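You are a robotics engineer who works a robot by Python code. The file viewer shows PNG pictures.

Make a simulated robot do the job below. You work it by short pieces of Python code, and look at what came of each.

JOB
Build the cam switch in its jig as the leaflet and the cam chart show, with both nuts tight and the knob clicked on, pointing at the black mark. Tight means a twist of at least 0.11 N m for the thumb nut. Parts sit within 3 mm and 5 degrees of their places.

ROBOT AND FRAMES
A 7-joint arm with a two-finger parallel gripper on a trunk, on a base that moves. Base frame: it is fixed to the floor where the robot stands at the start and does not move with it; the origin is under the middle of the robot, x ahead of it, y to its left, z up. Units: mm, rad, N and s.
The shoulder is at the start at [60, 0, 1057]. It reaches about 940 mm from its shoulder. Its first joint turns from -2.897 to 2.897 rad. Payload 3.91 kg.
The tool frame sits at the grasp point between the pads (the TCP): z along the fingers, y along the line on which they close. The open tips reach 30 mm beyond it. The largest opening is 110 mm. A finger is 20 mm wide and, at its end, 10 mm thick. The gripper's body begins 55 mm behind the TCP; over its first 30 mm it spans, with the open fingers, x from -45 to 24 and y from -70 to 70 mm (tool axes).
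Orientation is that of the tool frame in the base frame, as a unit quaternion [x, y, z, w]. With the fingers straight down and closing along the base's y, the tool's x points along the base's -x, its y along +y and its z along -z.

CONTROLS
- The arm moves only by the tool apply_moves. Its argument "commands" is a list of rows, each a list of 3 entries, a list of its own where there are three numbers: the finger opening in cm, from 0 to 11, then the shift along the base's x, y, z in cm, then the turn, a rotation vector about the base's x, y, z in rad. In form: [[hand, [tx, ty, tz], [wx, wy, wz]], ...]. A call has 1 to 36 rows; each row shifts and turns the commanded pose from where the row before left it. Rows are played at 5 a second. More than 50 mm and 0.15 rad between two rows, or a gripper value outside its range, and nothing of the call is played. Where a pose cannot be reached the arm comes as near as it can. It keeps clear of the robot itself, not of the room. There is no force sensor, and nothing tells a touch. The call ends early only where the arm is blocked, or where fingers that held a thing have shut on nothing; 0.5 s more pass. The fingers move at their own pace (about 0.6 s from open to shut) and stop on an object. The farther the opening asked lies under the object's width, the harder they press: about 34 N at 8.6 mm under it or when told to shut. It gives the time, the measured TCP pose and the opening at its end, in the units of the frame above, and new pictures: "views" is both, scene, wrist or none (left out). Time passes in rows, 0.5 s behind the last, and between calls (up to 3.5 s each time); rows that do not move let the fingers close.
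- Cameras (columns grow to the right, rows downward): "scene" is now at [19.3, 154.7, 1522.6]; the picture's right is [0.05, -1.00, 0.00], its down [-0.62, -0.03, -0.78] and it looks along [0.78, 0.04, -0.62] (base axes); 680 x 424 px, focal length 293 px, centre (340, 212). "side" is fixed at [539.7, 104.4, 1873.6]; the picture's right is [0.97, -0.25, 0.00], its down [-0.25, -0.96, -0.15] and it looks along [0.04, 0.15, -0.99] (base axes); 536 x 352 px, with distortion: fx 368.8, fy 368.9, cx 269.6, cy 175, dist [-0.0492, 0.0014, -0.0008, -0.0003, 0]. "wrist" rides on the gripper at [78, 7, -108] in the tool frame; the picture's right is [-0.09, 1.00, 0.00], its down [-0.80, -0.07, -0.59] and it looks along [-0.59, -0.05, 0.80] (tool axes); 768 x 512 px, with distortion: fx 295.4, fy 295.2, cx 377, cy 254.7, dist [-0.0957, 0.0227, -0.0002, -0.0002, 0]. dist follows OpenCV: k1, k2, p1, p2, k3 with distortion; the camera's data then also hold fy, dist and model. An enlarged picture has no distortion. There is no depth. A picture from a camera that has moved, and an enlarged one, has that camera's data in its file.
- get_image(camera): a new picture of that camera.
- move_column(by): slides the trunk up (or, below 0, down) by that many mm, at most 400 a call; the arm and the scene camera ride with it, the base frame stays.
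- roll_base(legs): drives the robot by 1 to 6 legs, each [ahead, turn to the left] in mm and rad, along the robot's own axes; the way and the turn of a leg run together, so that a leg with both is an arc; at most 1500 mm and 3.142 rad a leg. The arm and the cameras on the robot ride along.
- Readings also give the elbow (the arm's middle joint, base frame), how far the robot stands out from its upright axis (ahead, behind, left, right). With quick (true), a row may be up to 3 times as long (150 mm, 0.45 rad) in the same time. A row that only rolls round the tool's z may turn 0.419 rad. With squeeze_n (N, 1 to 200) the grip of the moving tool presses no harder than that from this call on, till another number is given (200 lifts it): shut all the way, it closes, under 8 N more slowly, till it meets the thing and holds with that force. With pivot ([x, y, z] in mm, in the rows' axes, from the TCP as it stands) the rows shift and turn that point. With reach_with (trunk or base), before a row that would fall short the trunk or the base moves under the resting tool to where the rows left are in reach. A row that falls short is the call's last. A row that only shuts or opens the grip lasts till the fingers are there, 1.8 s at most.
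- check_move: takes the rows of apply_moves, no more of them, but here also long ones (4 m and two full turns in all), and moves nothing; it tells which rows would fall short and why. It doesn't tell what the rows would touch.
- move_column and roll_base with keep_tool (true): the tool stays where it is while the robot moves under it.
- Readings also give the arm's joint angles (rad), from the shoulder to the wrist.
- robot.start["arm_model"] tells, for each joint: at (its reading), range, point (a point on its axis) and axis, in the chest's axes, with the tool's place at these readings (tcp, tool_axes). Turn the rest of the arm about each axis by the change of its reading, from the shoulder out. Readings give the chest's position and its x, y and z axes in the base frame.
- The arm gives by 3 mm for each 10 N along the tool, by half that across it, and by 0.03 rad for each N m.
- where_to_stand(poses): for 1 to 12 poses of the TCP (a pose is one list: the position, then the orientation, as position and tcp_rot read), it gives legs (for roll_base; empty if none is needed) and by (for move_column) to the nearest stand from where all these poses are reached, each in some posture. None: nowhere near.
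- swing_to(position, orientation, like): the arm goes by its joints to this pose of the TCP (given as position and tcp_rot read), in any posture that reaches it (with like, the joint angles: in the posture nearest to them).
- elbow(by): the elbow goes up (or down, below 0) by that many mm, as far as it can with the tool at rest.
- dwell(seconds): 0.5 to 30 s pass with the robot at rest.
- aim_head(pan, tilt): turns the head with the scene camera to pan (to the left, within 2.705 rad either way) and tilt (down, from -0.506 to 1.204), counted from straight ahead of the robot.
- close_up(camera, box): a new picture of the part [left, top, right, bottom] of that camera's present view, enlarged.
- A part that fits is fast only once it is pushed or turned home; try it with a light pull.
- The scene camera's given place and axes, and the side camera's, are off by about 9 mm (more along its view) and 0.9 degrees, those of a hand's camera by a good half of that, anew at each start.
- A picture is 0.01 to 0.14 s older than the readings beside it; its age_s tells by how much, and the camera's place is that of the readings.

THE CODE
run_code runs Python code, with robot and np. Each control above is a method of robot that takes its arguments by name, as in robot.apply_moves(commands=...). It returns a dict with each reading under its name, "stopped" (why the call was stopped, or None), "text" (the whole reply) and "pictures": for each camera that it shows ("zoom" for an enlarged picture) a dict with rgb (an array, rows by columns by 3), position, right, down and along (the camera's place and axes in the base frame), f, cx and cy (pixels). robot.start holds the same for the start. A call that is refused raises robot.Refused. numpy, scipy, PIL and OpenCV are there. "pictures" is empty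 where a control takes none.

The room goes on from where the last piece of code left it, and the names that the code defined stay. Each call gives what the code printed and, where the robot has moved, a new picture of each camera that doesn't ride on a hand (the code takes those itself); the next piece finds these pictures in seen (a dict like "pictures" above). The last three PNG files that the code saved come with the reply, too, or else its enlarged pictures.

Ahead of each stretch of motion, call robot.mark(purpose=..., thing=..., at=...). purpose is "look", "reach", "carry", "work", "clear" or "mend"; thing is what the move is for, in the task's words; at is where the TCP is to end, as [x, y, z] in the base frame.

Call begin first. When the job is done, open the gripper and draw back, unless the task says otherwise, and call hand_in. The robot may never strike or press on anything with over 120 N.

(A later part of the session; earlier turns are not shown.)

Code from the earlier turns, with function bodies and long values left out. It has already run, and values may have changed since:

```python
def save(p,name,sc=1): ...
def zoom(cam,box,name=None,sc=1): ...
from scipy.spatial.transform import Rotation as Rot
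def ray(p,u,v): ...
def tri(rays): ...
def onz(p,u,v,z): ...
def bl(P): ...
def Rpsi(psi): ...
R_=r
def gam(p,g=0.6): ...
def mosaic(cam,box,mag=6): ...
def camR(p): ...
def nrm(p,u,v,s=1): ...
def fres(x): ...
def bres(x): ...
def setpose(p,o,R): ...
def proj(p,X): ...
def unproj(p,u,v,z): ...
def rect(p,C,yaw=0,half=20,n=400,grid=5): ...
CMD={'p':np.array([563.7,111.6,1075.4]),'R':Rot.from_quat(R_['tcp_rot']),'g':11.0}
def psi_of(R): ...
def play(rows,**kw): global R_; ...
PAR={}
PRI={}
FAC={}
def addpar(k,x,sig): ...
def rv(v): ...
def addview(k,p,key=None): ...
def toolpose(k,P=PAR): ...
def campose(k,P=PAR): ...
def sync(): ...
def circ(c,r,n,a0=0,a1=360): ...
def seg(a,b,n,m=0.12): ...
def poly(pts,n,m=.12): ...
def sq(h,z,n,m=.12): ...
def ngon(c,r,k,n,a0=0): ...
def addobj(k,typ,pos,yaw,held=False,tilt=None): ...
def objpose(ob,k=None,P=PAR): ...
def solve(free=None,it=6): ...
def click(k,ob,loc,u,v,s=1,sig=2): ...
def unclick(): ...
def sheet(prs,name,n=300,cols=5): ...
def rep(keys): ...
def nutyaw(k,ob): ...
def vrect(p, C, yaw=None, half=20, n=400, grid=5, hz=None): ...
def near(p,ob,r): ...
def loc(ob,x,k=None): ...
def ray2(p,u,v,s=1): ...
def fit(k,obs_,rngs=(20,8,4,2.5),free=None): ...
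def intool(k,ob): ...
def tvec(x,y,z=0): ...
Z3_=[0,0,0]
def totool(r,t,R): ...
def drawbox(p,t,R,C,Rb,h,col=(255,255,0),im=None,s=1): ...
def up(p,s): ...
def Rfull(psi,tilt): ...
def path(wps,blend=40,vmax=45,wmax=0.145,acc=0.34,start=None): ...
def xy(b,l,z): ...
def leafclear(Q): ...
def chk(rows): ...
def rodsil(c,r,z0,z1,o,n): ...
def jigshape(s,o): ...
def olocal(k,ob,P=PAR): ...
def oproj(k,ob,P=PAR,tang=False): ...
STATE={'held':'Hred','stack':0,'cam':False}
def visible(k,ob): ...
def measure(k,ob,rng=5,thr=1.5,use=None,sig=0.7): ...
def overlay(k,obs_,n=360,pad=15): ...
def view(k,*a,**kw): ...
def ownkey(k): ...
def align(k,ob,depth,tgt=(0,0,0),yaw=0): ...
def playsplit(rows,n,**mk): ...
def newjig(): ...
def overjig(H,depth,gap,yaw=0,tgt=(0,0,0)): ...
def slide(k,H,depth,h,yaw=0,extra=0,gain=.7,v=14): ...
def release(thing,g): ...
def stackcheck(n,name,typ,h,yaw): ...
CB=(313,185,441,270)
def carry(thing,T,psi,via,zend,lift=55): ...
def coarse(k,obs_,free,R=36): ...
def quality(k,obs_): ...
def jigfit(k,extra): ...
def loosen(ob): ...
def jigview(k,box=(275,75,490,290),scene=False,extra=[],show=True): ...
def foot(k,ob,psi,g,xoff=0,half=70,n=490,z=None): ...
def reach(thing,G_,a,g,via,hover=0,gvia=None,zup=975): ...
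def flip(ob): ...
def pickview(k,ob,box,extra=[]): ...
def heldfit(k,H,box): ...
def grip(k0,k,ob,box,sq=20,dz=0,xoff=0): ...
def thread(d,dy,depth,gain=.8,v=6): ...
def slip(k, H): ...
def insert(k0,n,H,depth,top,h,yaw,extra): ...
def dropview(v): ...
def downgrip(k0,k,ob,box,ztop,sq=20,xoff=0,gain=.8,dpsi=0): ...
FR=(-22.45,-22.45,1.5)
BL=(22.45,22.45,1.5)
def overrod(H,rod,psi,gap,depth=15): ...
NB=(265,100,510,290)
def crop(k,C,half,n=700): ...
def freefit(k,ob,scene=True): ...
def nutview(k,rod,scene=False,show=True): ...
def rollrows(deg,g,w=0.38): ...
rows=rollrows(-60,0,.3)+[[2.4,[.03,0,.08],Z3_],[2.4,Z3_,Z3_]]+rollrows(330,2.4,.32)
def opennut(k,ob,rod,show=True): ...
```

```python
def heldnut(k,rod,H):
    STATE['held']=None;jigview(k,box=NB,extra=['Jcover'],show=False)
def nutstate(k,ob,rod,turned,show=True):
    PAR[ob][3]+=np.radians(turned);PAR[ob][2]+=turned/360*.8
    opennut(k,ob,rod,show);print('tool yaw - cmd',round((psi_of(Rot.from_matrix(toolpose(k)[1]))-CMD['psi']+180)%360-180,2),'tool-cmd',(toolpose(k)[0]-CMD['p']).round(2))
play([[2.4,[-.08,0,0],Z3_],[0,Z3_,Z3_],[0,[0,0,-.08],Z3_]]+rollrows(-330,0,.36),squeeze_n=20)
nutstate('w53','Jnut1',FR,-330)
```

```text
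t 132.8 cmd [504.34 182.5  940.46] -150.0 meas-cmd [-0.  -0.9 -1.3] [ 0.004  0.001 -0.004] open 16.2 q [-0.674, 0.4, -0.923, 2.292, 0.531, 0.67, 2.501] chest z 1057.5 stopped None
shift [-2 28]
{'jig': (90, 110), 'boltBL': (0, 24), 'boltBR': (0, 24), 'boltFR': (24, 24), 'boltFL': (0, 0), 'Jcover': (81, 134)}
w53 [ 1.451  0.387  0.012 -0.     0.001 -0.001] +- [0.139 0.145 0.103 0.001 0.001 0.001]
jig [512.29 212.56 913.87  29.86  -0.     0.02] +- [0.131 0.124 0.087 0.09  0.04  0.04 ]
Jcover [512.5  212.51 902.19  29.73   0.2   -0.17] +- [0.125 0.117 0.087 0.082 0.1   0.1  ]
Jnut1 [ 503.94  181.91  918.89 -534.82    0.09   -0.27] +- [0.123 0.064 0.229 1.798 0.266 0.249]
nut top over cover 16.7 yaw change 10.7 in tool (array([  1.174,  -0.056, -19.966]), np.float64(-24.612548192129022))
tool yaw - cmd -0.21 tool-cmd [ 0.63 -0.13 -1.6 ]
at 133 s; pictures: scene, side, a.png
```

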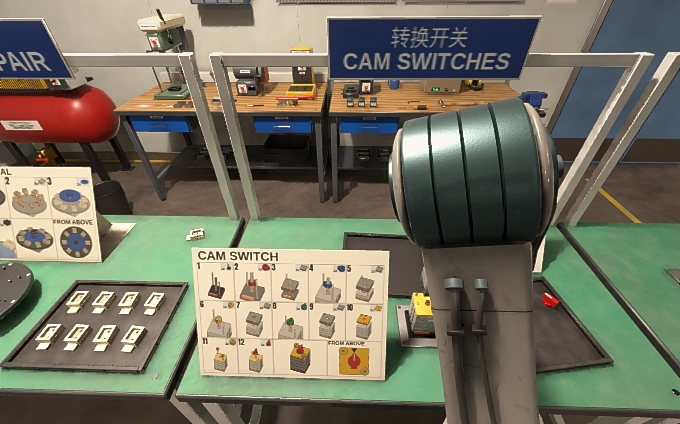

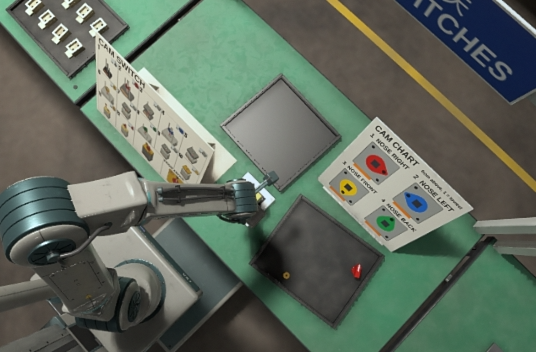

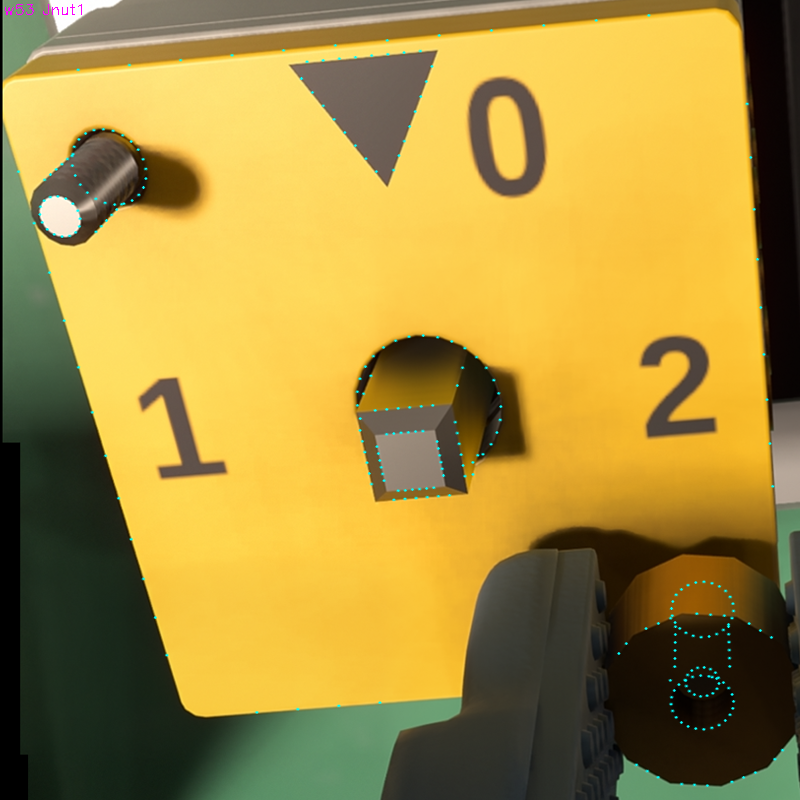

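```python
NV=[53]
def nk(): NV[0]+=1;return 'w%d'%NV[0]
def stroke(ob,rod,back,fwd,sq=20,w=.36,bias=(0,0)):
    # open, wind back, centre by picture, grip, turn
    c=loc('jig',rod)[:2]+bias-CMD['p'][:2]
    r=play([[2.4,Z3_,Z3_],[2.4,np.r_[c/10,0],Z3_]]+rollrows(back,2.4,.36));assert not r['stopped']
    k=nk();opennut(k,ob,rod,False);p,_,_=intool(k,ob);print('tool-cmd',(toolpose(k)[0]-CMD['p']).round(2));assert np.abs(p[:2]).max()<3
    r=play([[2.4,tvec(p[0]*.9,p[1]*.9,np.clip(p[2]+20.3,-1,1))/10,Z3_],[0,Z3_,Z3_],[0,[0,0,-.05],Z3_]]+rollrows(-fwd,0,w),squeeze_n=sq);assert not r['stopped']
    nutstate(nk(),ob,rod,-fwd)
stroke('Jnut1',FR,330,330,bias=(-.4,.3))
```

```text
t 137.3 cmd [503.59 182.21 940.46] 180.0 meas-cmd [-0.4 -0.7 -3.2] [-0.     0.    -0.002] open 23.8 q [0.417, 0.274, 0.321, 2.293, -0.155, 0.595, -2.599] chest z 1058.0 stopped None
shift [ 5 14]
{'jig': (62, 110), 'boltBL': (0, 24), 'boltBR': (0, 24), 'boltFR': (20, 24), 'boltFL': (0, 0), 'Jcover': (71, 134)}
w54 [ 1.323 -0.107  0.452 -0.    -0.001 -0.   ] +- [0.143 0.139 0.143 0.001 0.001 0.001]
jig [512.14 212.49 913.88  29.95  -0.     0.02] +- [0.137 0.129 0.094 0.132 0.04  0.04 ]
Jcover [512.31 212.41 902.16  29.91   0.18  -0.19] +- [0.127 0.122 0.093 0.098 0.1   0.106]
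Jnut1 [ 503.79  181.85  918.91 -534.55    0.1    -0.4 ] +- [0.124 0.027 0.212 1.354 0.262 0.242]
nut top over cover 16.74 yaw change 0.3 in tool (array([  0.342,  -0.439, -19.392]), np.float64(5.565203424088876))
tool-cmd [ 0.5  -0.77 -2.16]
t 142.0 cmd [503.29 182.61 940.87] -150.0 meas-cmd [-0.3 -0.9 -3.2] [-0.     0.    -0.004] open 16.6 q [-0.665, 0.391, -0.906, 2.297, 0.511, 0.66, 2.522] chest z 1057.8 stopped None
shift [ 0 14]
{'jig': (94, 110), 'boltBL': (0, 24), 'boltBR': (0, 24), 'boltFR': (23, 24), 'boltFL': (0, 0), 'Jcover': (82, 137)}
w55 [ 1.096  0.413  0.511  0.001 -0.001 -0.   ] +- [0.138 0.143 0.101 0.001 0.001 0.001]
jig [511.98 212.63 913.84  30.06  -0.     0.02] +- [0.13  0.123 0.086 0.088 0.04  0.04 ]
Jcover [512.19 212.58 902.17  29.94   0.16  -0.17] +- [0.124 0.116 0.086 0.08  0.097 0.097]
Jnut1 [ 503.74  181.97  918.12 -860.76    0.17   -0.44] +- [0.121 0.064 0.23  1.738 0.265 0.247]
nut top over cover 15.95 yaw change 3.8 in tool (array([  0.158,  -0.047, -20.661]), np.float64(9.45030635528264))
tool yaw - cmd -0.21 tool-cmd [ 0.57 -0.64 -2.09]
at 142 s; pictures: scene, side, a.png
```

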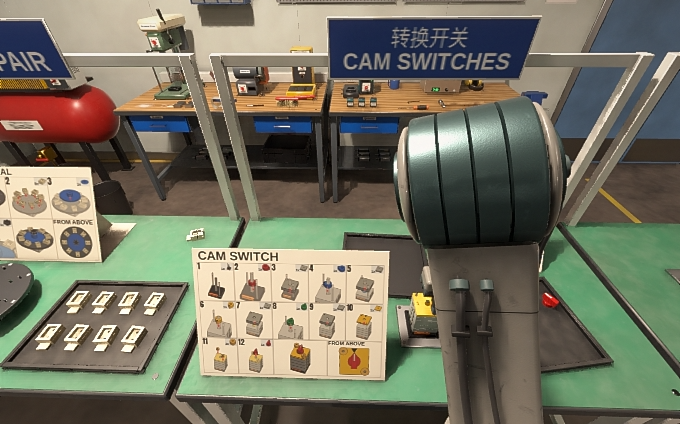

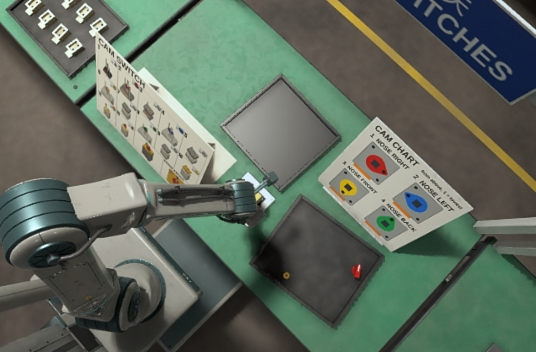

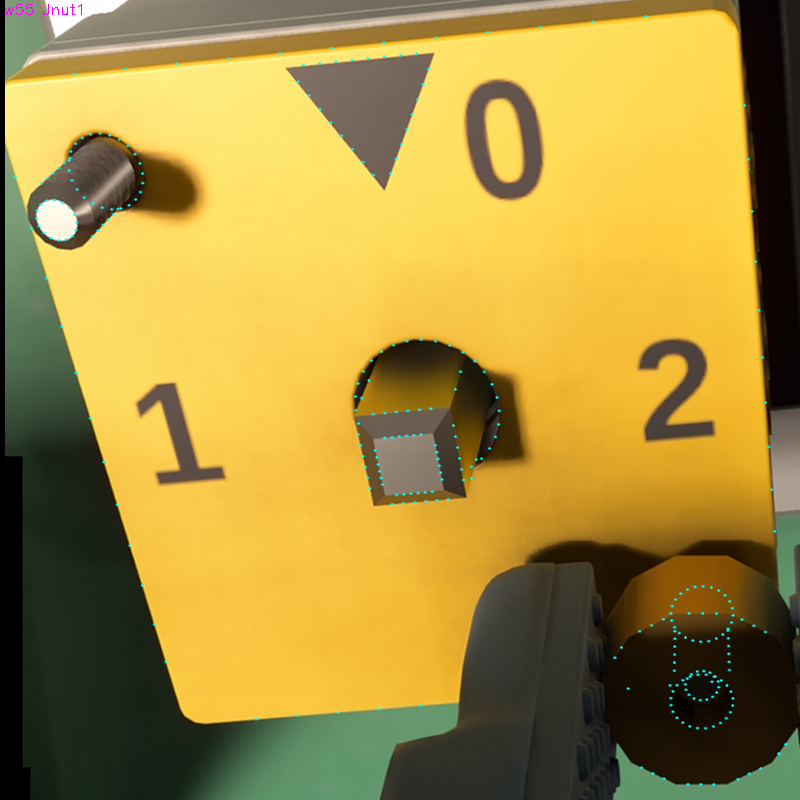

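```python
stroke('Jnut1',FR,330,330,bias=(-.5,.6),w=.32)
```

```text
t 146.6 cmd [503.29 182.55 940.87] 180.0 meas-cmd [ 0.3  0.1 -1.1] [-0.004  0.004 -0.004] open 23.6 q [0.419, 0.278, 0.325, 2.29, -0.161, 0.599, -2.592] chest z 1057.6 stopped None
shift [ 1 18]
{'jig': (63, 110), 'boltBL': (0, 24), 'boltBR': (0, 24), 'boltFR': (20, 24), 'boltFL': (0, 0), 'Jcover': (75, 134)}
w56 [ 1.564 -0.249 -0.24   0.    -0.001  0.   ] +- [0.144 0.14  0.139 0.001 0.001 0.001]
jig [512.08 212.69 913.87  29.78  -0.     0.02] +- [0.136 0.128 0.093 0.154 0.04  0.04 ]
Jcover [512.19 212.61 902.15  29.95   0.16  -0.17] +- [0.127 0.121 0.093 0.097 0.1   0.105]
Jnut1 [ 503.69  182.06  918.04 -860.48    0.16   -0.45] +- [0.123 0.026 0.208 1.274 0.26  0.238]
nut top over cover 15.89 yaw change 0.3 in tool (array([  1.094,  -0.514, -20.662]), np.float64(39.705882341607094))
tool-cmd [ 1.53 -0.91 -2.16]
t 151.8 cmd [502.31 183.02 940.  ] -150.0 meas-cmd [-0.4 -0.8 -1.7] [ 0.002 -0.001  0.   ] open 17.0 q [-0.675, 0.396, -0.92, 2.3, 0.531, 0.661, 2.499] chest z 1057.8 stopped None
shift [-9 18]
{'jig': (97, 110), 'boltBL': (0, 24), 'boltBR': (0, 24), 'boltFR': (23, 24), 'boltFL': (0, 0), 'Jcover': (87, 137)}
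w57 [ 1.669 -0.042  0.386  0.001 -0.001  0.   ] +- [0.137 0.142 0.099 0.001 0.001 0.001]
jig [511.92 212.92 913.83  29.69   0.     0.02] +- [0.13  0.122 0.086 0.085 0.039 0.04 ]
Jcover [512.12 212.82 902.16  29.54   0.11  -0.15] +- [0.124 0.115 0.085 0.08  0.096 0.096]
Jnut1 [  503.49   182.32   917.44 -1191.08     0.21    -0.5 ] +- [0.12  0.065 0.231 1.665 0.265 0.247]
nut top over cover 15.28 yaw change -0.6 in tool (array([ -0.443,  -0.053, -20.507]), np.float64(38.8188199001198))
tool yaw - cmd 0.1 tool-cmd [ 0.77 -1.07 -2.06]
at 152 s; pictures: scene, side, a.png
```

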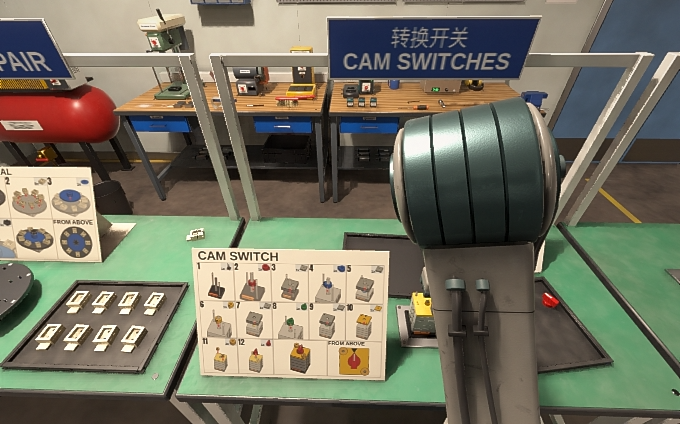

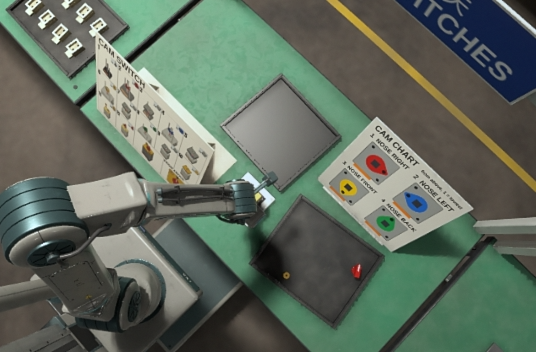

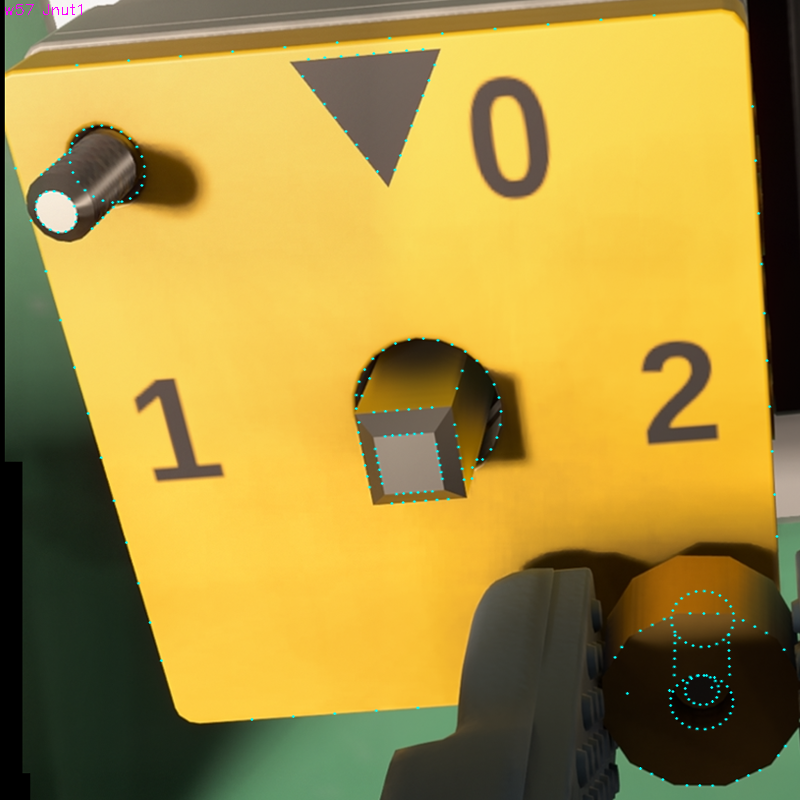

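```python
stroke('Jnut1',FR,240,45,bias=(-.8,.8),w=.2)
```

```text
t 155.6 cmd [502.74 183.1  940.  ] 90.0 meas-cmd [-0.5 -0.5 -1.4] [0.004 0.001 0.   ] open 24.0 q [0.159, 0.262, 0.033, 2.297, -0.009, 0.583, -1.171] chest z 1057.8 stopped None
shift [2 5]
{'jig': (69, 80), 'boltBL': (0, 0), 'boltBR': (19, 24), 'boltFR': (23, 24), 'boltFL': (24, 24), 'Jcover': (26, 60)}
w58 [ 0.352 -0.64  -0.064  0.     0.    -0.001] +- [0.117 0.116 0.118 0.001 0.001 0.   ]
jig [512.22 212.96 913.88  29.61  -0.01   0.02] +- [0.097 0.137 0.093 0.093 0.039 0.04 ]
Jcover [512.25 212.9  902.14  29.37   0.07  -0.16] +- [0.099 0.122 0.094 0.141 0.106 0.107]
Jnut1 [  503.79   182.46   917.41 -1191.92     0.04    -0.46] +- [0.028 0.128 0.216 1.398 0.249 0.266]
nut top over cover 15.27 yaw change -0.8 in tool (array([  0.834,  -0.919, -20.802]), np.float64(158.03065652069236))
tool-cmd [ 0.18 -1.52 -1.79]
t 158.2 cmd [503.57 183.85 939.  ] 45.0 meas-cmd [-0.6 -0.2  0.4] [ 0.003 -0.003 -0.004] open 16.3 q [0.016, 0.264, -0.124, 2.297, 0.065, 0.579, -0.452] chest z 1057.8 stopped None
shift [9 8]
{'jig': (16, 28), 'boltBL': (0, 0), 'boltBR': (5, 5), 'boltFR': (24, 24), 'boltFL': (22, 24), 'Jcover': (36, 59)}
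w59 [ 0.127 -1.21  -0.525 -0.001  0.     0.001] +- [0.126 0.131 0.136 0.001 0.001 0.001]
jig [512.07 213.02 913.87  29.43  -0.01   0.02] +- [0.253 0.146 0.099 0.456 0.04  0.04 ]
Jcover [512.23 212.92 902.14  29.64   0.07  -0.19] +- [0.099 0.116 0.093 0.117 0.109 0.095]
Jnut1 [  503.59   182.48   917.39 -1238.15    -0.07    -0.36] +- [0.108 0.092 0.233 1.877 0.266 0.262]
nut top over cover 15.25 yaw change -1.2 in tool (array([  0.114,  -0.03 , -20.739]), np.float64(156.95251840378197))
tool yaw - cmd -0.1 tool-cmd [-0.14 -1.46 -0.87]
at 158 s; pictures: scene, side, a.png
```

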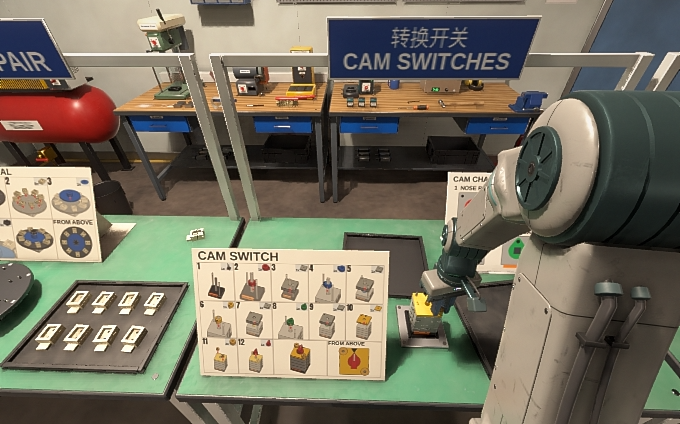

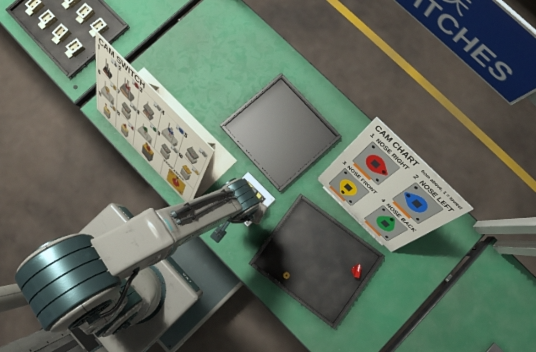

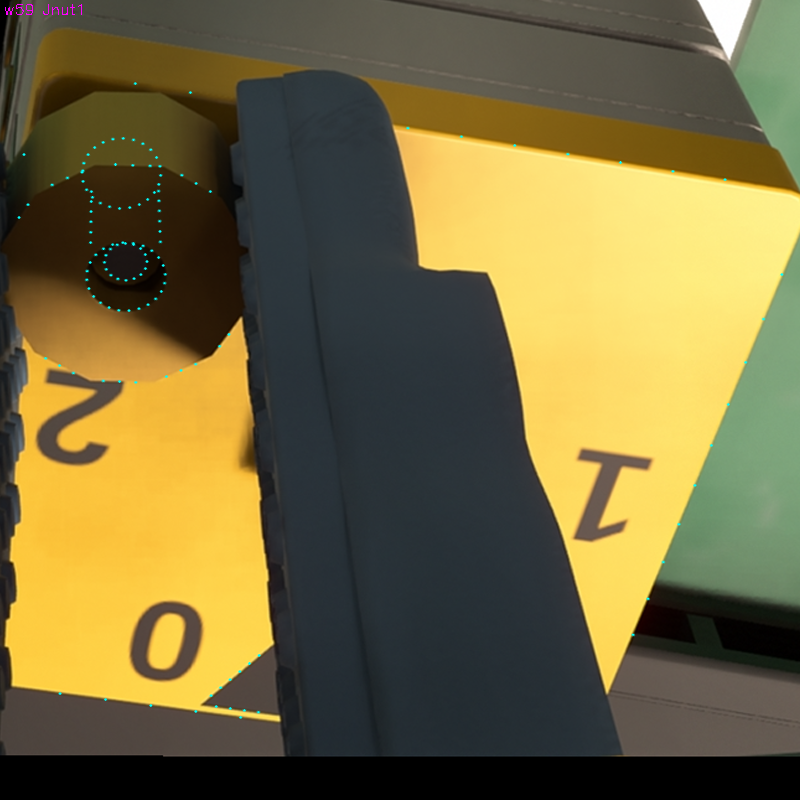

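```python
def more(ob,rod,deg,sq=20):
    r=play(rollrows(-deg,0,.2),squeeze_n=sq);assert not r['stopped'];y0=PAR[ob][3];nutstate(nk(),ob,rod,-deg);return np.degrees(PAR[ob][3]-y0)+deg
for i in range(3):
    if abs(more('Jnut1',FR,45))>4: break
```

```text
t 159.7 cmd [503.57 183.85 939.  ] 0.0 meas-cmd [-0.4 -0.3  0.3] [-0.002 -0.002 -0.006] open 16.3 q [-0.133, 0.274, -0.286, 2.293, 0.134, 0.586, 0.271] chest z 1057.8 stopped None
shift [6 3]
{'jig': (77, 91), 'boltBL': (24, 24), 'boltBR': (0, 0), 'boltFR': (24, 24), 'boltFL': (0, 24), 'Jcover': (68, 128)}
w60 [ 0.19  -0.293 -0.812 -0.    -0.     0.001] +- [0.129 0.134 0.111 0.001 0.001 0.001]
jig [512.16 213.11 913.83  29.59  -0.02   0.02] +- [0.121 0.116 0.087 0.065 0.039 0.04 ]
Jcover [512.31 213.01 902.15  29.44   0.04  -0.21] +- [0.109 0.109 0.088 0.077 0.098 0.096]
Jnut1 [  503.78   182.52   917.24 -1283.53    -0.07    -0.22] +- [0.138 0.037 0.238 1.817 0.272 0.259]
nut top over cover 15.1 yaw change -0.4 in tool (array([  0.164,  -0.059, -20.85 ]), np.float64(156.75263213995305))
tool yaw - cmd -0.28 tool-cmd [ 0.02 -1.24 -0.91]
t 161.1 cmd [503.57 183.85 939.  ] -45.0 meas-cmd [-0.5 -0.5  0.3] [-0.003 -0.001  0.001] open 16.3 q [-0.309, 0.295, -0.483, 2.293, 0.236, 0.599, 0.949] chest z 1057.8 stopped None
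shift [ 0 -6]
{'jig': (95, 110), 'boltBL': (0, 24), 'boltBR': (0, 0), 'boltFR': (24, 24), 'boltFL': (0, 24), 'Jcover': (82, 135)}
w61 [ 1.005 -0.374 -0.864 -0.001 -0.001  0.001] +- [0.134 0.15  0.104 0.001 0.001 0.001]
jig [512.32 213.21 913.93  29.54  -0.01   0.02] +- [0.129 0.127 0.087 0.089 0.039 0.04 ]
Jcover [512.55 213.   902.15  29.31   0.08  -0.22] +- [0.122 0.121 0.087 0.087 0.101 0.101]
Jnut1 [  503.84   182.57   917.3  -1326.47    -0.06    -0.13] +- [0.089 0.104 0.228 1.709 0.253 0.26 ]
nut top over cover 15.15 yaw change 2.1 in tool (array([  0.215,  -0.059, -20.905]), np.float64(158.412318353458))
tool yaw - cmd 0.11 tool-cmd [ 0.14 -1.03 -0.79]
t 162.6 cmd [503.57 183.85 939.  ] -90.0 meas-cmd [-0.8 -0.4  0.3] [-0.006  0.     0.   ] open 16.3 q [-0.466, 0.326, -0.663, 2.292, 0.335, 0.618, 1.642] chest z 1057.8 stopped None
shift [-16   1]
{'jig': (68, 110), 'boltBL': (0, 24), 'boltBR': (24, 24), 'boltFR': (0, 0), 'boltFL': (19, 24), 'Jcover': (73, 138)}
w62 [ 1.145 -0.108 -0.402 -0.001 -0.     0.   ] +- [0.137 0.128 0.086 0.001 0.001 0.001]
jig [512.15 213.21 913.85  29.57  -0.     0.02] +- [0.118 0.117 0.091 0.087 0.04  0.04 ]
Jcover [512.42 213.02 902.12  29.42   0.12  -0.2 ] +- [0.107 0.1   0.083 0.071 0.107 0.105]
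Jnut1 [  503.71   182.61   917.15 -1371.56    -0.03    -0.11] +- [0.034 0.132 0.224 1.644 0.24  0.268]
nut top over cover 15.03 yaw change -0.1 in tool (array([  0.147,  -0.036, -20.745]), np.float64(158.41776415466822))
tool yaw - cmd 0.02 tool-cmd [ 0.16 -0.98 -1.11]
at 163 s; pictures: scene, side, a.png
```

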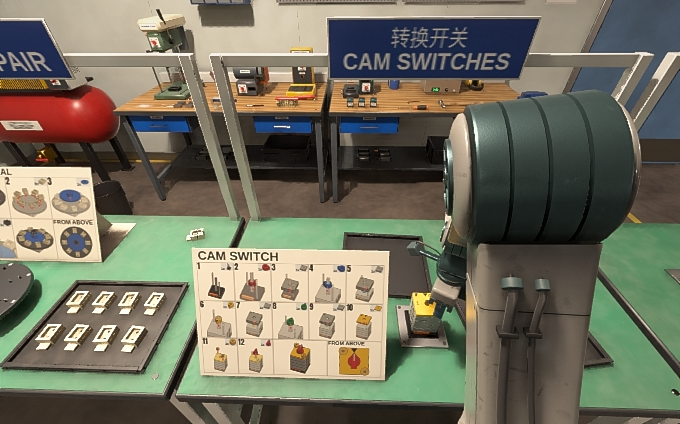

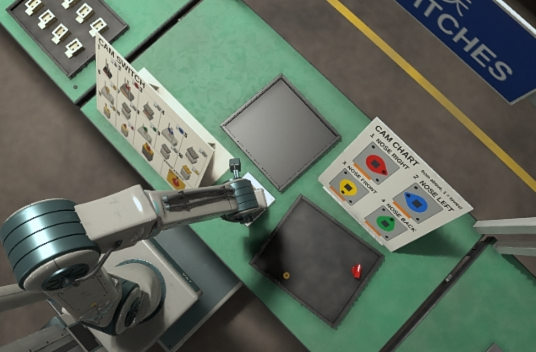

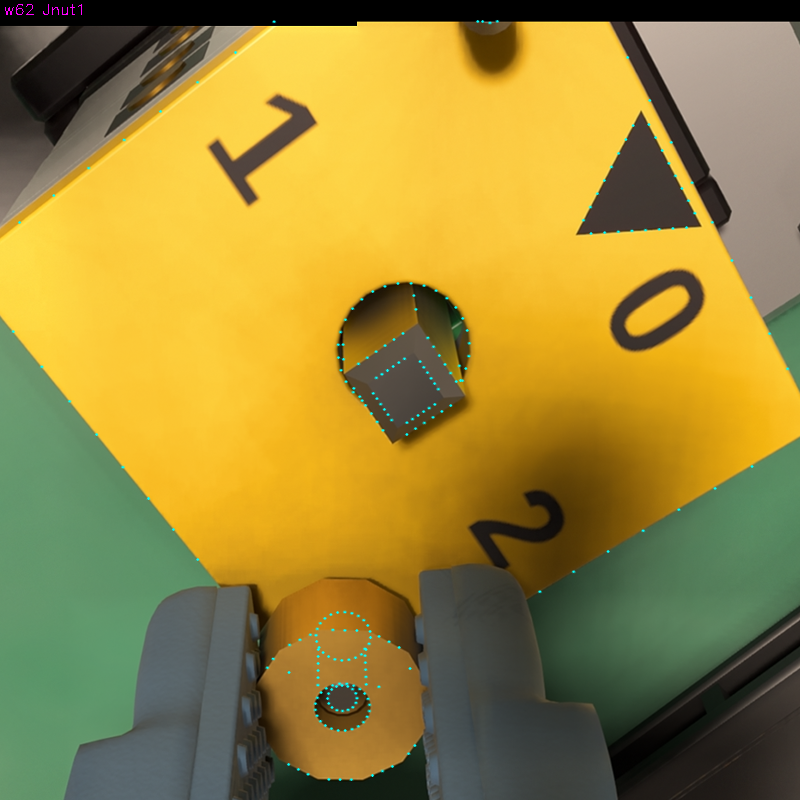

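```python
print(more('Jnut1',FR,45))
```

```text
t 164.2 cmd [503.57 183.85 939.  ] -135.0 meas-cmd [ 0.1 -0.7 -2.6] [-0.003 -0.003  0.001] open 17.1 q [-0.62, 0.379, -0.846, 2.292, 0.469, 0.648, 2.299] chest z 1057.9 stopped None
shift [ 0 16]
{'jig': (96, 110), 'boltBL': (0, 24), 'boltBR': (0, 24), 'boltFR': (18, 18), 'boltFL': (4, 5), 'Jcover': (93, 139)}
w63 [ 1.086  0.387  0.231 -0.001 -0.001  0.   ] +- [0.137 0.141 0.092 0.001 0.001 0.001]
jig [512.15 212.9  913.88  29.37  -0.     0.02] +- [0.129 0.123 0.084 0.076 0.039 0.04 ]
Jcover [512.46 212.74 902.11  29.15   0.11  -0.2 ] +- [0.12  0.114 0.084 0.078 0.103 0.095]
Jnut1 [  503.56   182.29   917.04 -1430.95     0.08    -0.2 ] +- [0.104 0.092 0.229 1.793 0.259 0.256]
nut top over cover 14.92 yaw change -14.4 in tool (array([  1.34 ,  -0.009, -20.556]), np.float64(143.9400507185056))
tool yaw - cmd 0.11 tool-cmd [ 0.89 -0.55 -1.41]
-14.388166988098746
at 164 s; pictures: scene, side, a.png
```

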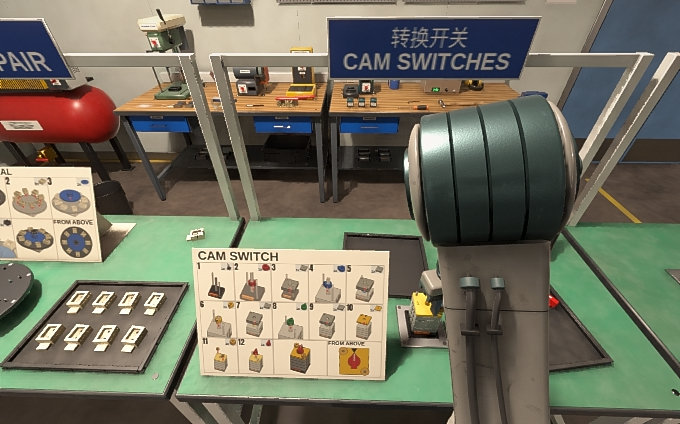

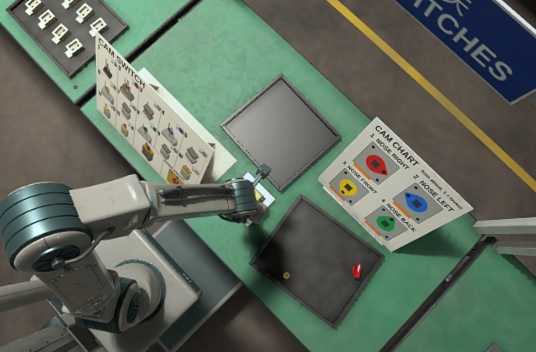

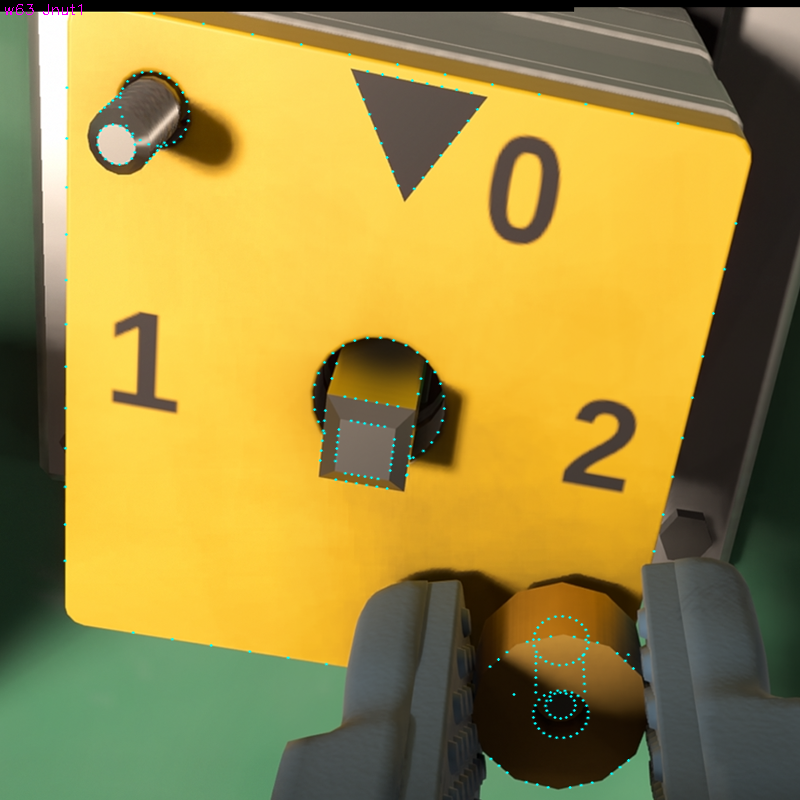

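```python
r=play([[0,Z3_,Z3_]]+rollrows(-25,0,.12),squeeze_n=200);nutstate(nk(),'Jnut1',FR,0)
```

```text
t 166.0 cmd [503.57 183.85 939.  ] -160.0 meas-cmd [ 0.  -0.6 -2.4] [-0.005  0.003 -0.003] open 16.2 q [-0.707, 0.421, -0.958, 2.292, 0.553, 0.679, 2.658] chest z 1057.8 stopped None
shift [-3 11]
{'jig': (82, 110), 'boltBL': (0, 24), 'boltBR': (0, 24), 'boltFR': (23, 24), 'boltFL': (0, 0), 'Jcover': (81, 133)}
w64 [ 1.403 -0.01   0.683  0.001 -0.001  0.   ] +- [0.139 0.143 0.109 0.001 0.001 0.001]
jig [512.17 213.08 913.87  29.27  -0.     0.02] +- [0.132 0.123 0.088 0.096 0.04  0.04 ]
Jcover [512.49 212.88 902.07  29.16   0.06  -0.2 ] +- [0.126 0.118 0.088 0.084 0.101 0.099]
Jnut1 [  503.53   182.5    917.09 -1431.48     0.12    -0.32] +- [0.131 0.049 0.23  1.784 0.269 0.248]
nut top over cover 15.02 yaw change -0.5 in tool (array([  1.129,  -0.011, -20.531]), np.float64(168.6732116018802))
tool yaw - cmd -0.16 tool-cmd [ 1.03 -0.91 -1.38]
at 166 s; pictures: scene, side, a.png
```

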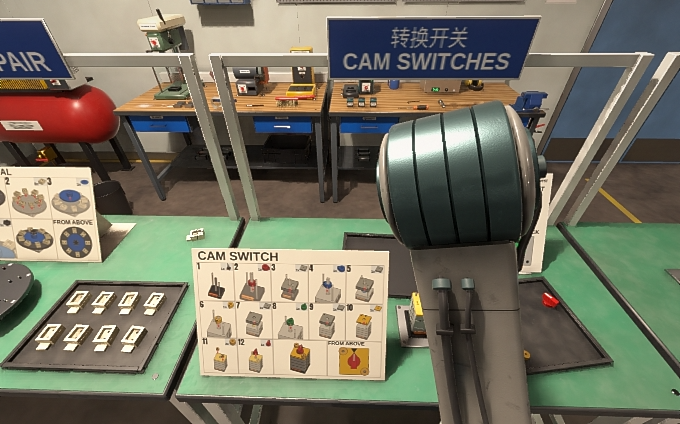

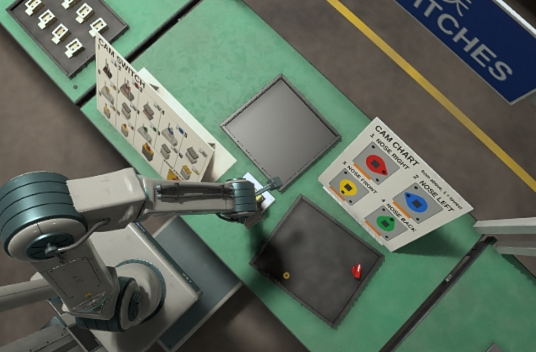

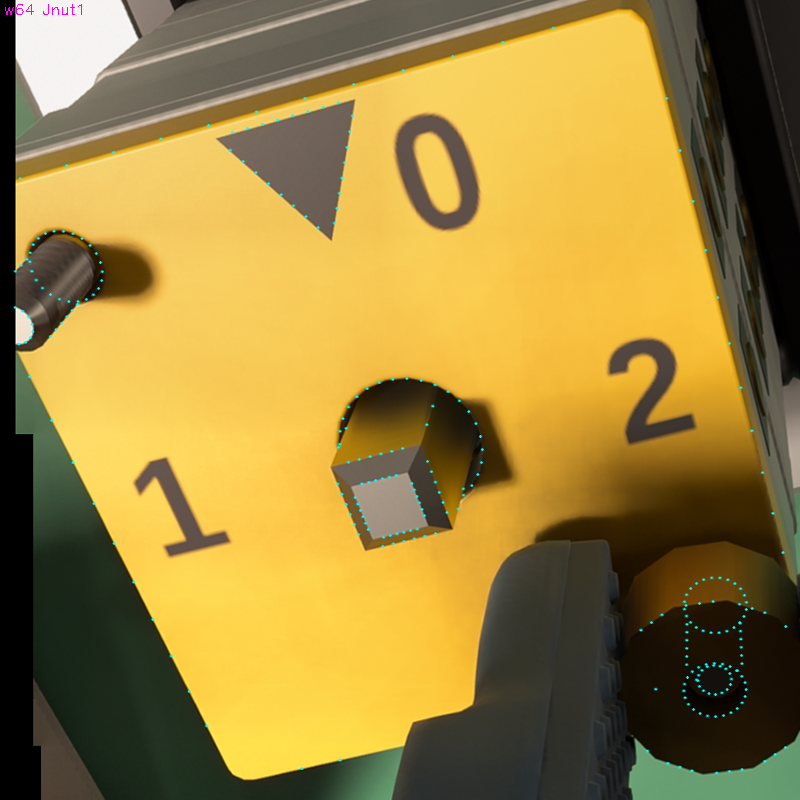

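```python
r=play(rollrows(-10,0,.12));nutstate(nk(),'Jnut1',FR,0)
```

```text
t 166.9 cmd [503.57 183.85 939.  ] -170.0 meas-cmd [-0.3 -0.3 -2.3] [-0.004 -0.     0.006] open 15.6 q [-0.742, 0.44, -1.0, 2.292, 0.588, 0.689, 2.794] chest z 1057.8 stopped None
shift [-10  15]
{'jig': (74, 110), 'boltBL': (0, 24), 'boltBR': (0, 24), 'boltFR': (24, 24), 'boltFL': (0, 0), 'Jcover': (72, 132)}
w65 [ 1.291 -0.732  0.588  0.    -0.    -0.   ] +- [0.141 0.141 0.126 0.001 0.001 0.001]
jig [511.91 213.36 913.88  29.22  -0.01   0.02] +- [0.134 0.123 0.091 0.11  0.04  0.04 ]
Jcover [512.24 213.11 902.04  29.26   0.03  -0.23] +- [0.127 0.118 0.091 0.09  0.104 0.103]
Jnut1 [  503.23   182.83   917.16 -1435.37     0.13    -0.46] +- [0.134 0.039 0.23  1.819 0.271 0.245]
nut top over cover 15.12 yaw change -3.9 in tool (array([  1.146,  -0.046, -20.543]), np.float64(174.30497726256726))
tool yaw - cmd 0.32 tool-cmd [ 0.77 -0.77 -1.3 ]
at 167 s; pictures: scene, side, a.png
```

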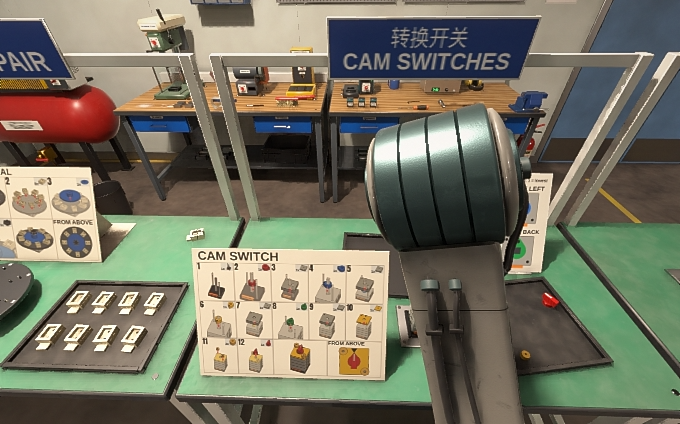

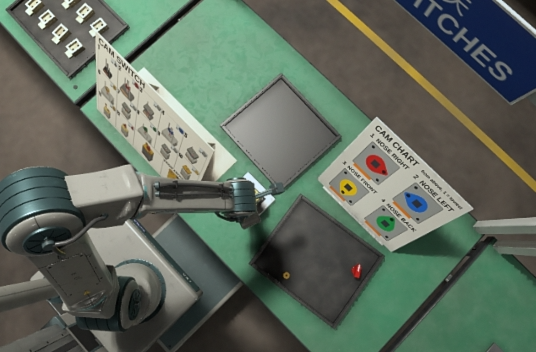

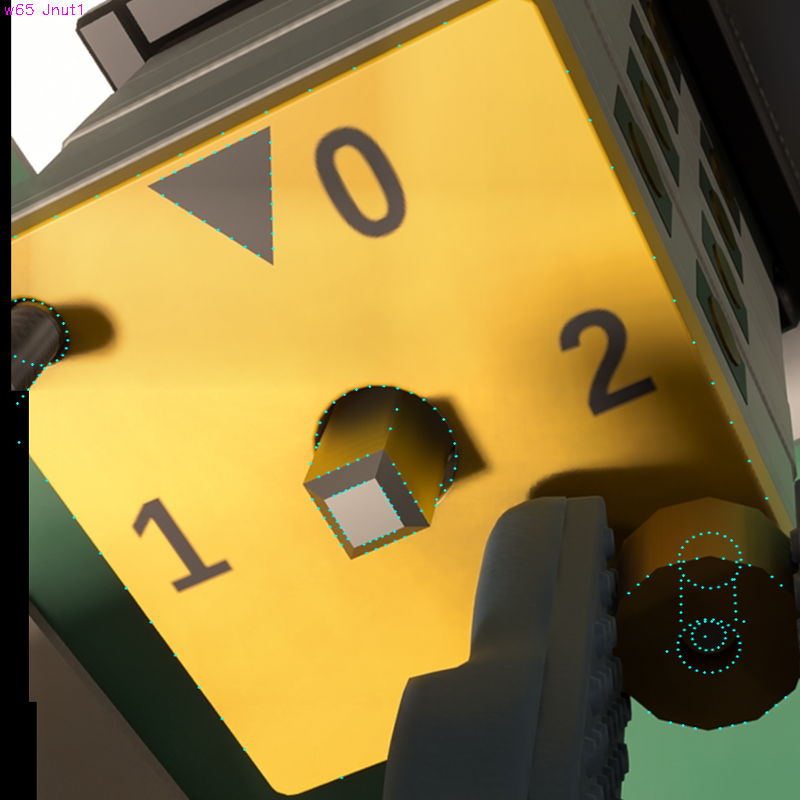

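```python
release('first thumb nut',2.4);nutstate(nk(),'Jnut1',FR,0)
PB_=loc('jig',BL)
for a in (0,-10,-15,-20,-25,-30,60,120,150,190,200): print(a,leafclear(np.array([np.r_[PB_[:2],936.5,a,2.4,0,0]]*2)))
```

```text
t 167.4 cmd [503.57 183.85 939.  ] -170.0 meas-cmd [-0.4 -0.2 -2.5] [-0.     0.004 -0.004] open 23.7 q [-0.735, 0.44, -0.997, 2.292, 0.595, 0.695, 2.793] chest z 1057.8 stopped None
shift [6 8]
{'jig': (75, 110), 'boltBL': (0, 24), 'boltBR': (0, 24), 'boltFR': (15, 24), 'boltFL': (0, 0), 'Jcover': (78, 133)}
w66 [ 1.31   0.386  1.111  0.001 -0.001  0.   ] +- [0.145 0.147 0.128 0.001 0.001 0.001]
jig [511.94 213.36 913.83  29.39  -0.     0.02] +- [0.137 0.132 0.092 0.111 0.04  0.04 ]
Jcover [512.21 213.16 902.02  29.23   0.01  -0.23] +- [0.13  0.128 0.091 0.09  0.104 0.105]
Jnut1 [  503.32   182.81   916.96 -1434.72     0.15    -0.58] +- [0.128 0.032 0.218 1.447 0.265 0.242]
nut top over cover 14.94 yaw change 0.7 in tool (array([  0.481,   0.95 , -20.55 ]), np.float64(175.4205812161689))
tool yaw - cmd -0.14 tool-cmd [ 0.09 -0.04 -1.49]
0 (np.float64(28.2), 0)
-10 (np.float64(31.0), 0)
-15 (np.float64(24.3), 0)
-20 (np.float64(17.7), 0)
-25 (np.float64(11.3), 0)
-30 (np.float64(4.9), 0)
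60 (np.float64(20.8), 0)
120 (np.float64(35.2), 0)
150 (np.float64(35.0), 0)
190 (np.float64(22.1), 0)
200 (np.float64(21.0), 0)
at 167 s; pictures: scene, side, a.png
```

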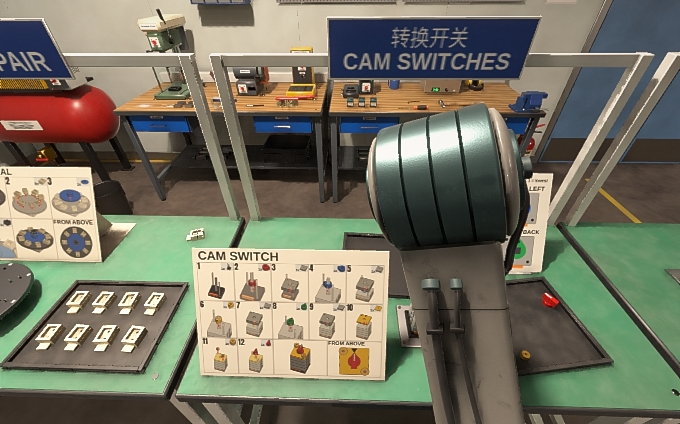

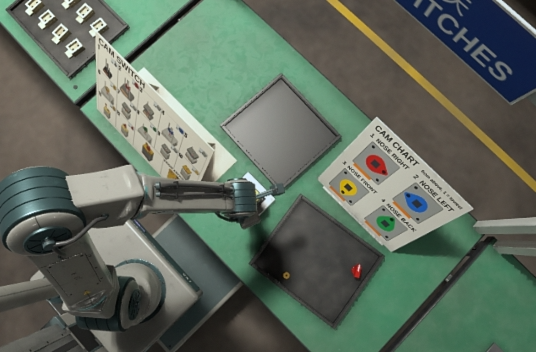

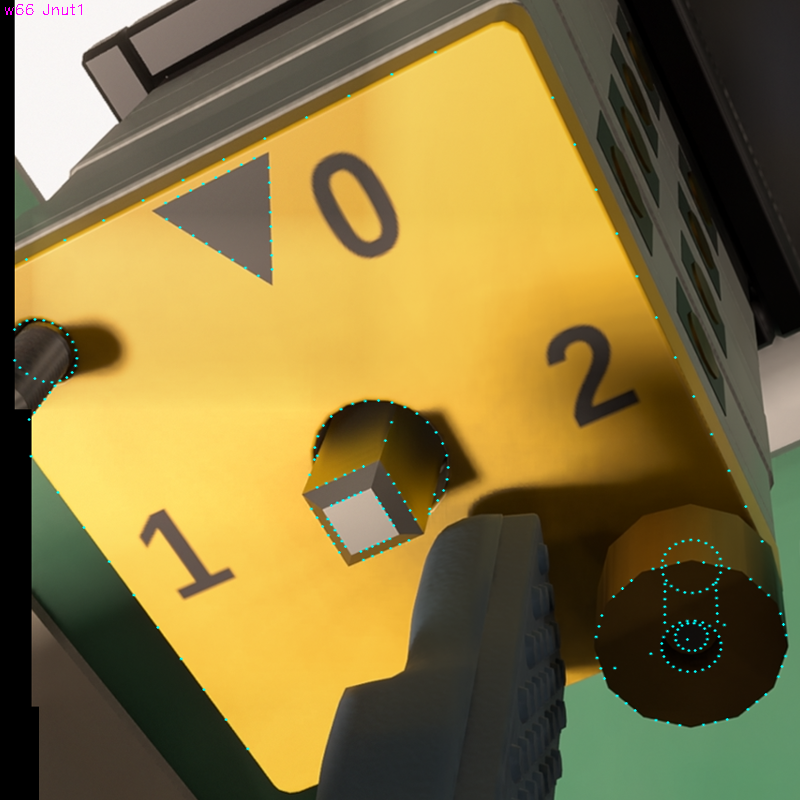

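```python
reach('second thumb nut',PAR['nut2'][:3]+[.3,.5,22],np.degrees(PAR['nut2'][3])-15,3.0,(-40,-100),zup=972)
pickview('w70','nut2',(300,170,460,280));NV[0]=72
p,_,_=intool('w70','nut2');assert np.abs(p-[0,0,-20.7]).max()<3
H=grip('w70','w71','nut2',CB,dz=np.clip(p[2]+20.6,-1,1));assert 15<R_['opening']<19
T=overrod(H,BL,190,8);T[:2]+=[.3,.7];print(T)
carry('second thumb nut',T,190,(15,-70),940)
d=nutview('w72',BL,True)
```

```text
27 rows; leaflet (np.float64(63.0), 0) every row is in reach
t 173.2 cmd [565.38 -22.73 839.56] 19.35 meas-cmd [-0.4 -1.2 -0.8] [-0.002 -0.     0.002] open 29.9 q [0.539, 0.581, -0.175, 2.199, 0.26, 0.38, -0.749] chest z 1057.9 stopped None
[-13  -2]
{'nut2': (60, 60)} (array([  0.588,  -0.906, -21.299]), np.float64(14.91230746810208), array([ 0.012, -0.061])) tool-cmd [-1.129  0.161 -0.719]
t 174.5 cmd [566.07 -23.26 838.86] 19.35 meas-cmd [ 0.5  0.2 -1.7] [-0.     0.002  0.002] open 16.5 q [0.541, 0.583, -0.175, 2.196, 0.26, 0.382, -0.749] chest z 1057.8 stopped None
[-1 -7]
Hnut2 [ -0.69  -0.04 -20.68  14.78  -0.01   0.22] +- [0.266 0.04  0.456 1.667 0.524 0.465]
{'Hnut2': (44, 46)}
[520.105 244.476 959.003]
23 rows; leaflet (np.float64(19.0), 23) every row is in reach
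t 179.6 cmd [520.1  244.48 959.  ] 190.0 meas-cmd [-1.1  0.4 -1.4] [-0.002 -0.     0.002] open 15.7 q [0.426, 0.344, 0.497, 2.145, -0.251, 0.71, -2.56] chest z 1057.6 stopped None
shift [1 9]
{'jig': (49, 66), 'boltBL': (24, 24), 'boltBR': (0, 24), 'boltFR': (24, 24), 'boltFL': (0, 0), 'Jcover': (67, 116), 'Hnut2': (33, 44)}
w72 [ 1.515  0.169  0.397 -0.001 -0.001 -0.001] +- [0.125 0.112 0.12  0.001 0.001 0.001]
jig [512.32 213.07 913.88  29.25  -0.     0.02] +- [0.096 0.09  0.077 0.117 0.039 0.04 ]
Hnut2 [ -0.76  -0.02 -20.57  11.14   0.01  -0.19] +- [0.082 0.027 0.14  1.455 0.494 0.335]
Jcover [512.6  212.89 902.01  29.1    0.04  -0.24] +- [0.085 0.083 0.075 0.078 0.1   0.097]
to go [ 0.2  -1.68 -5.54] (b,l) [-0.67 -1.55] yaw -171.99 axis b,l [0.004 0.003] tool-cmd [-0.12  0.82 -2.51]
slip px [0 0]
at 180 s; pictures: scene, side, c.png, b.png, a.png
```

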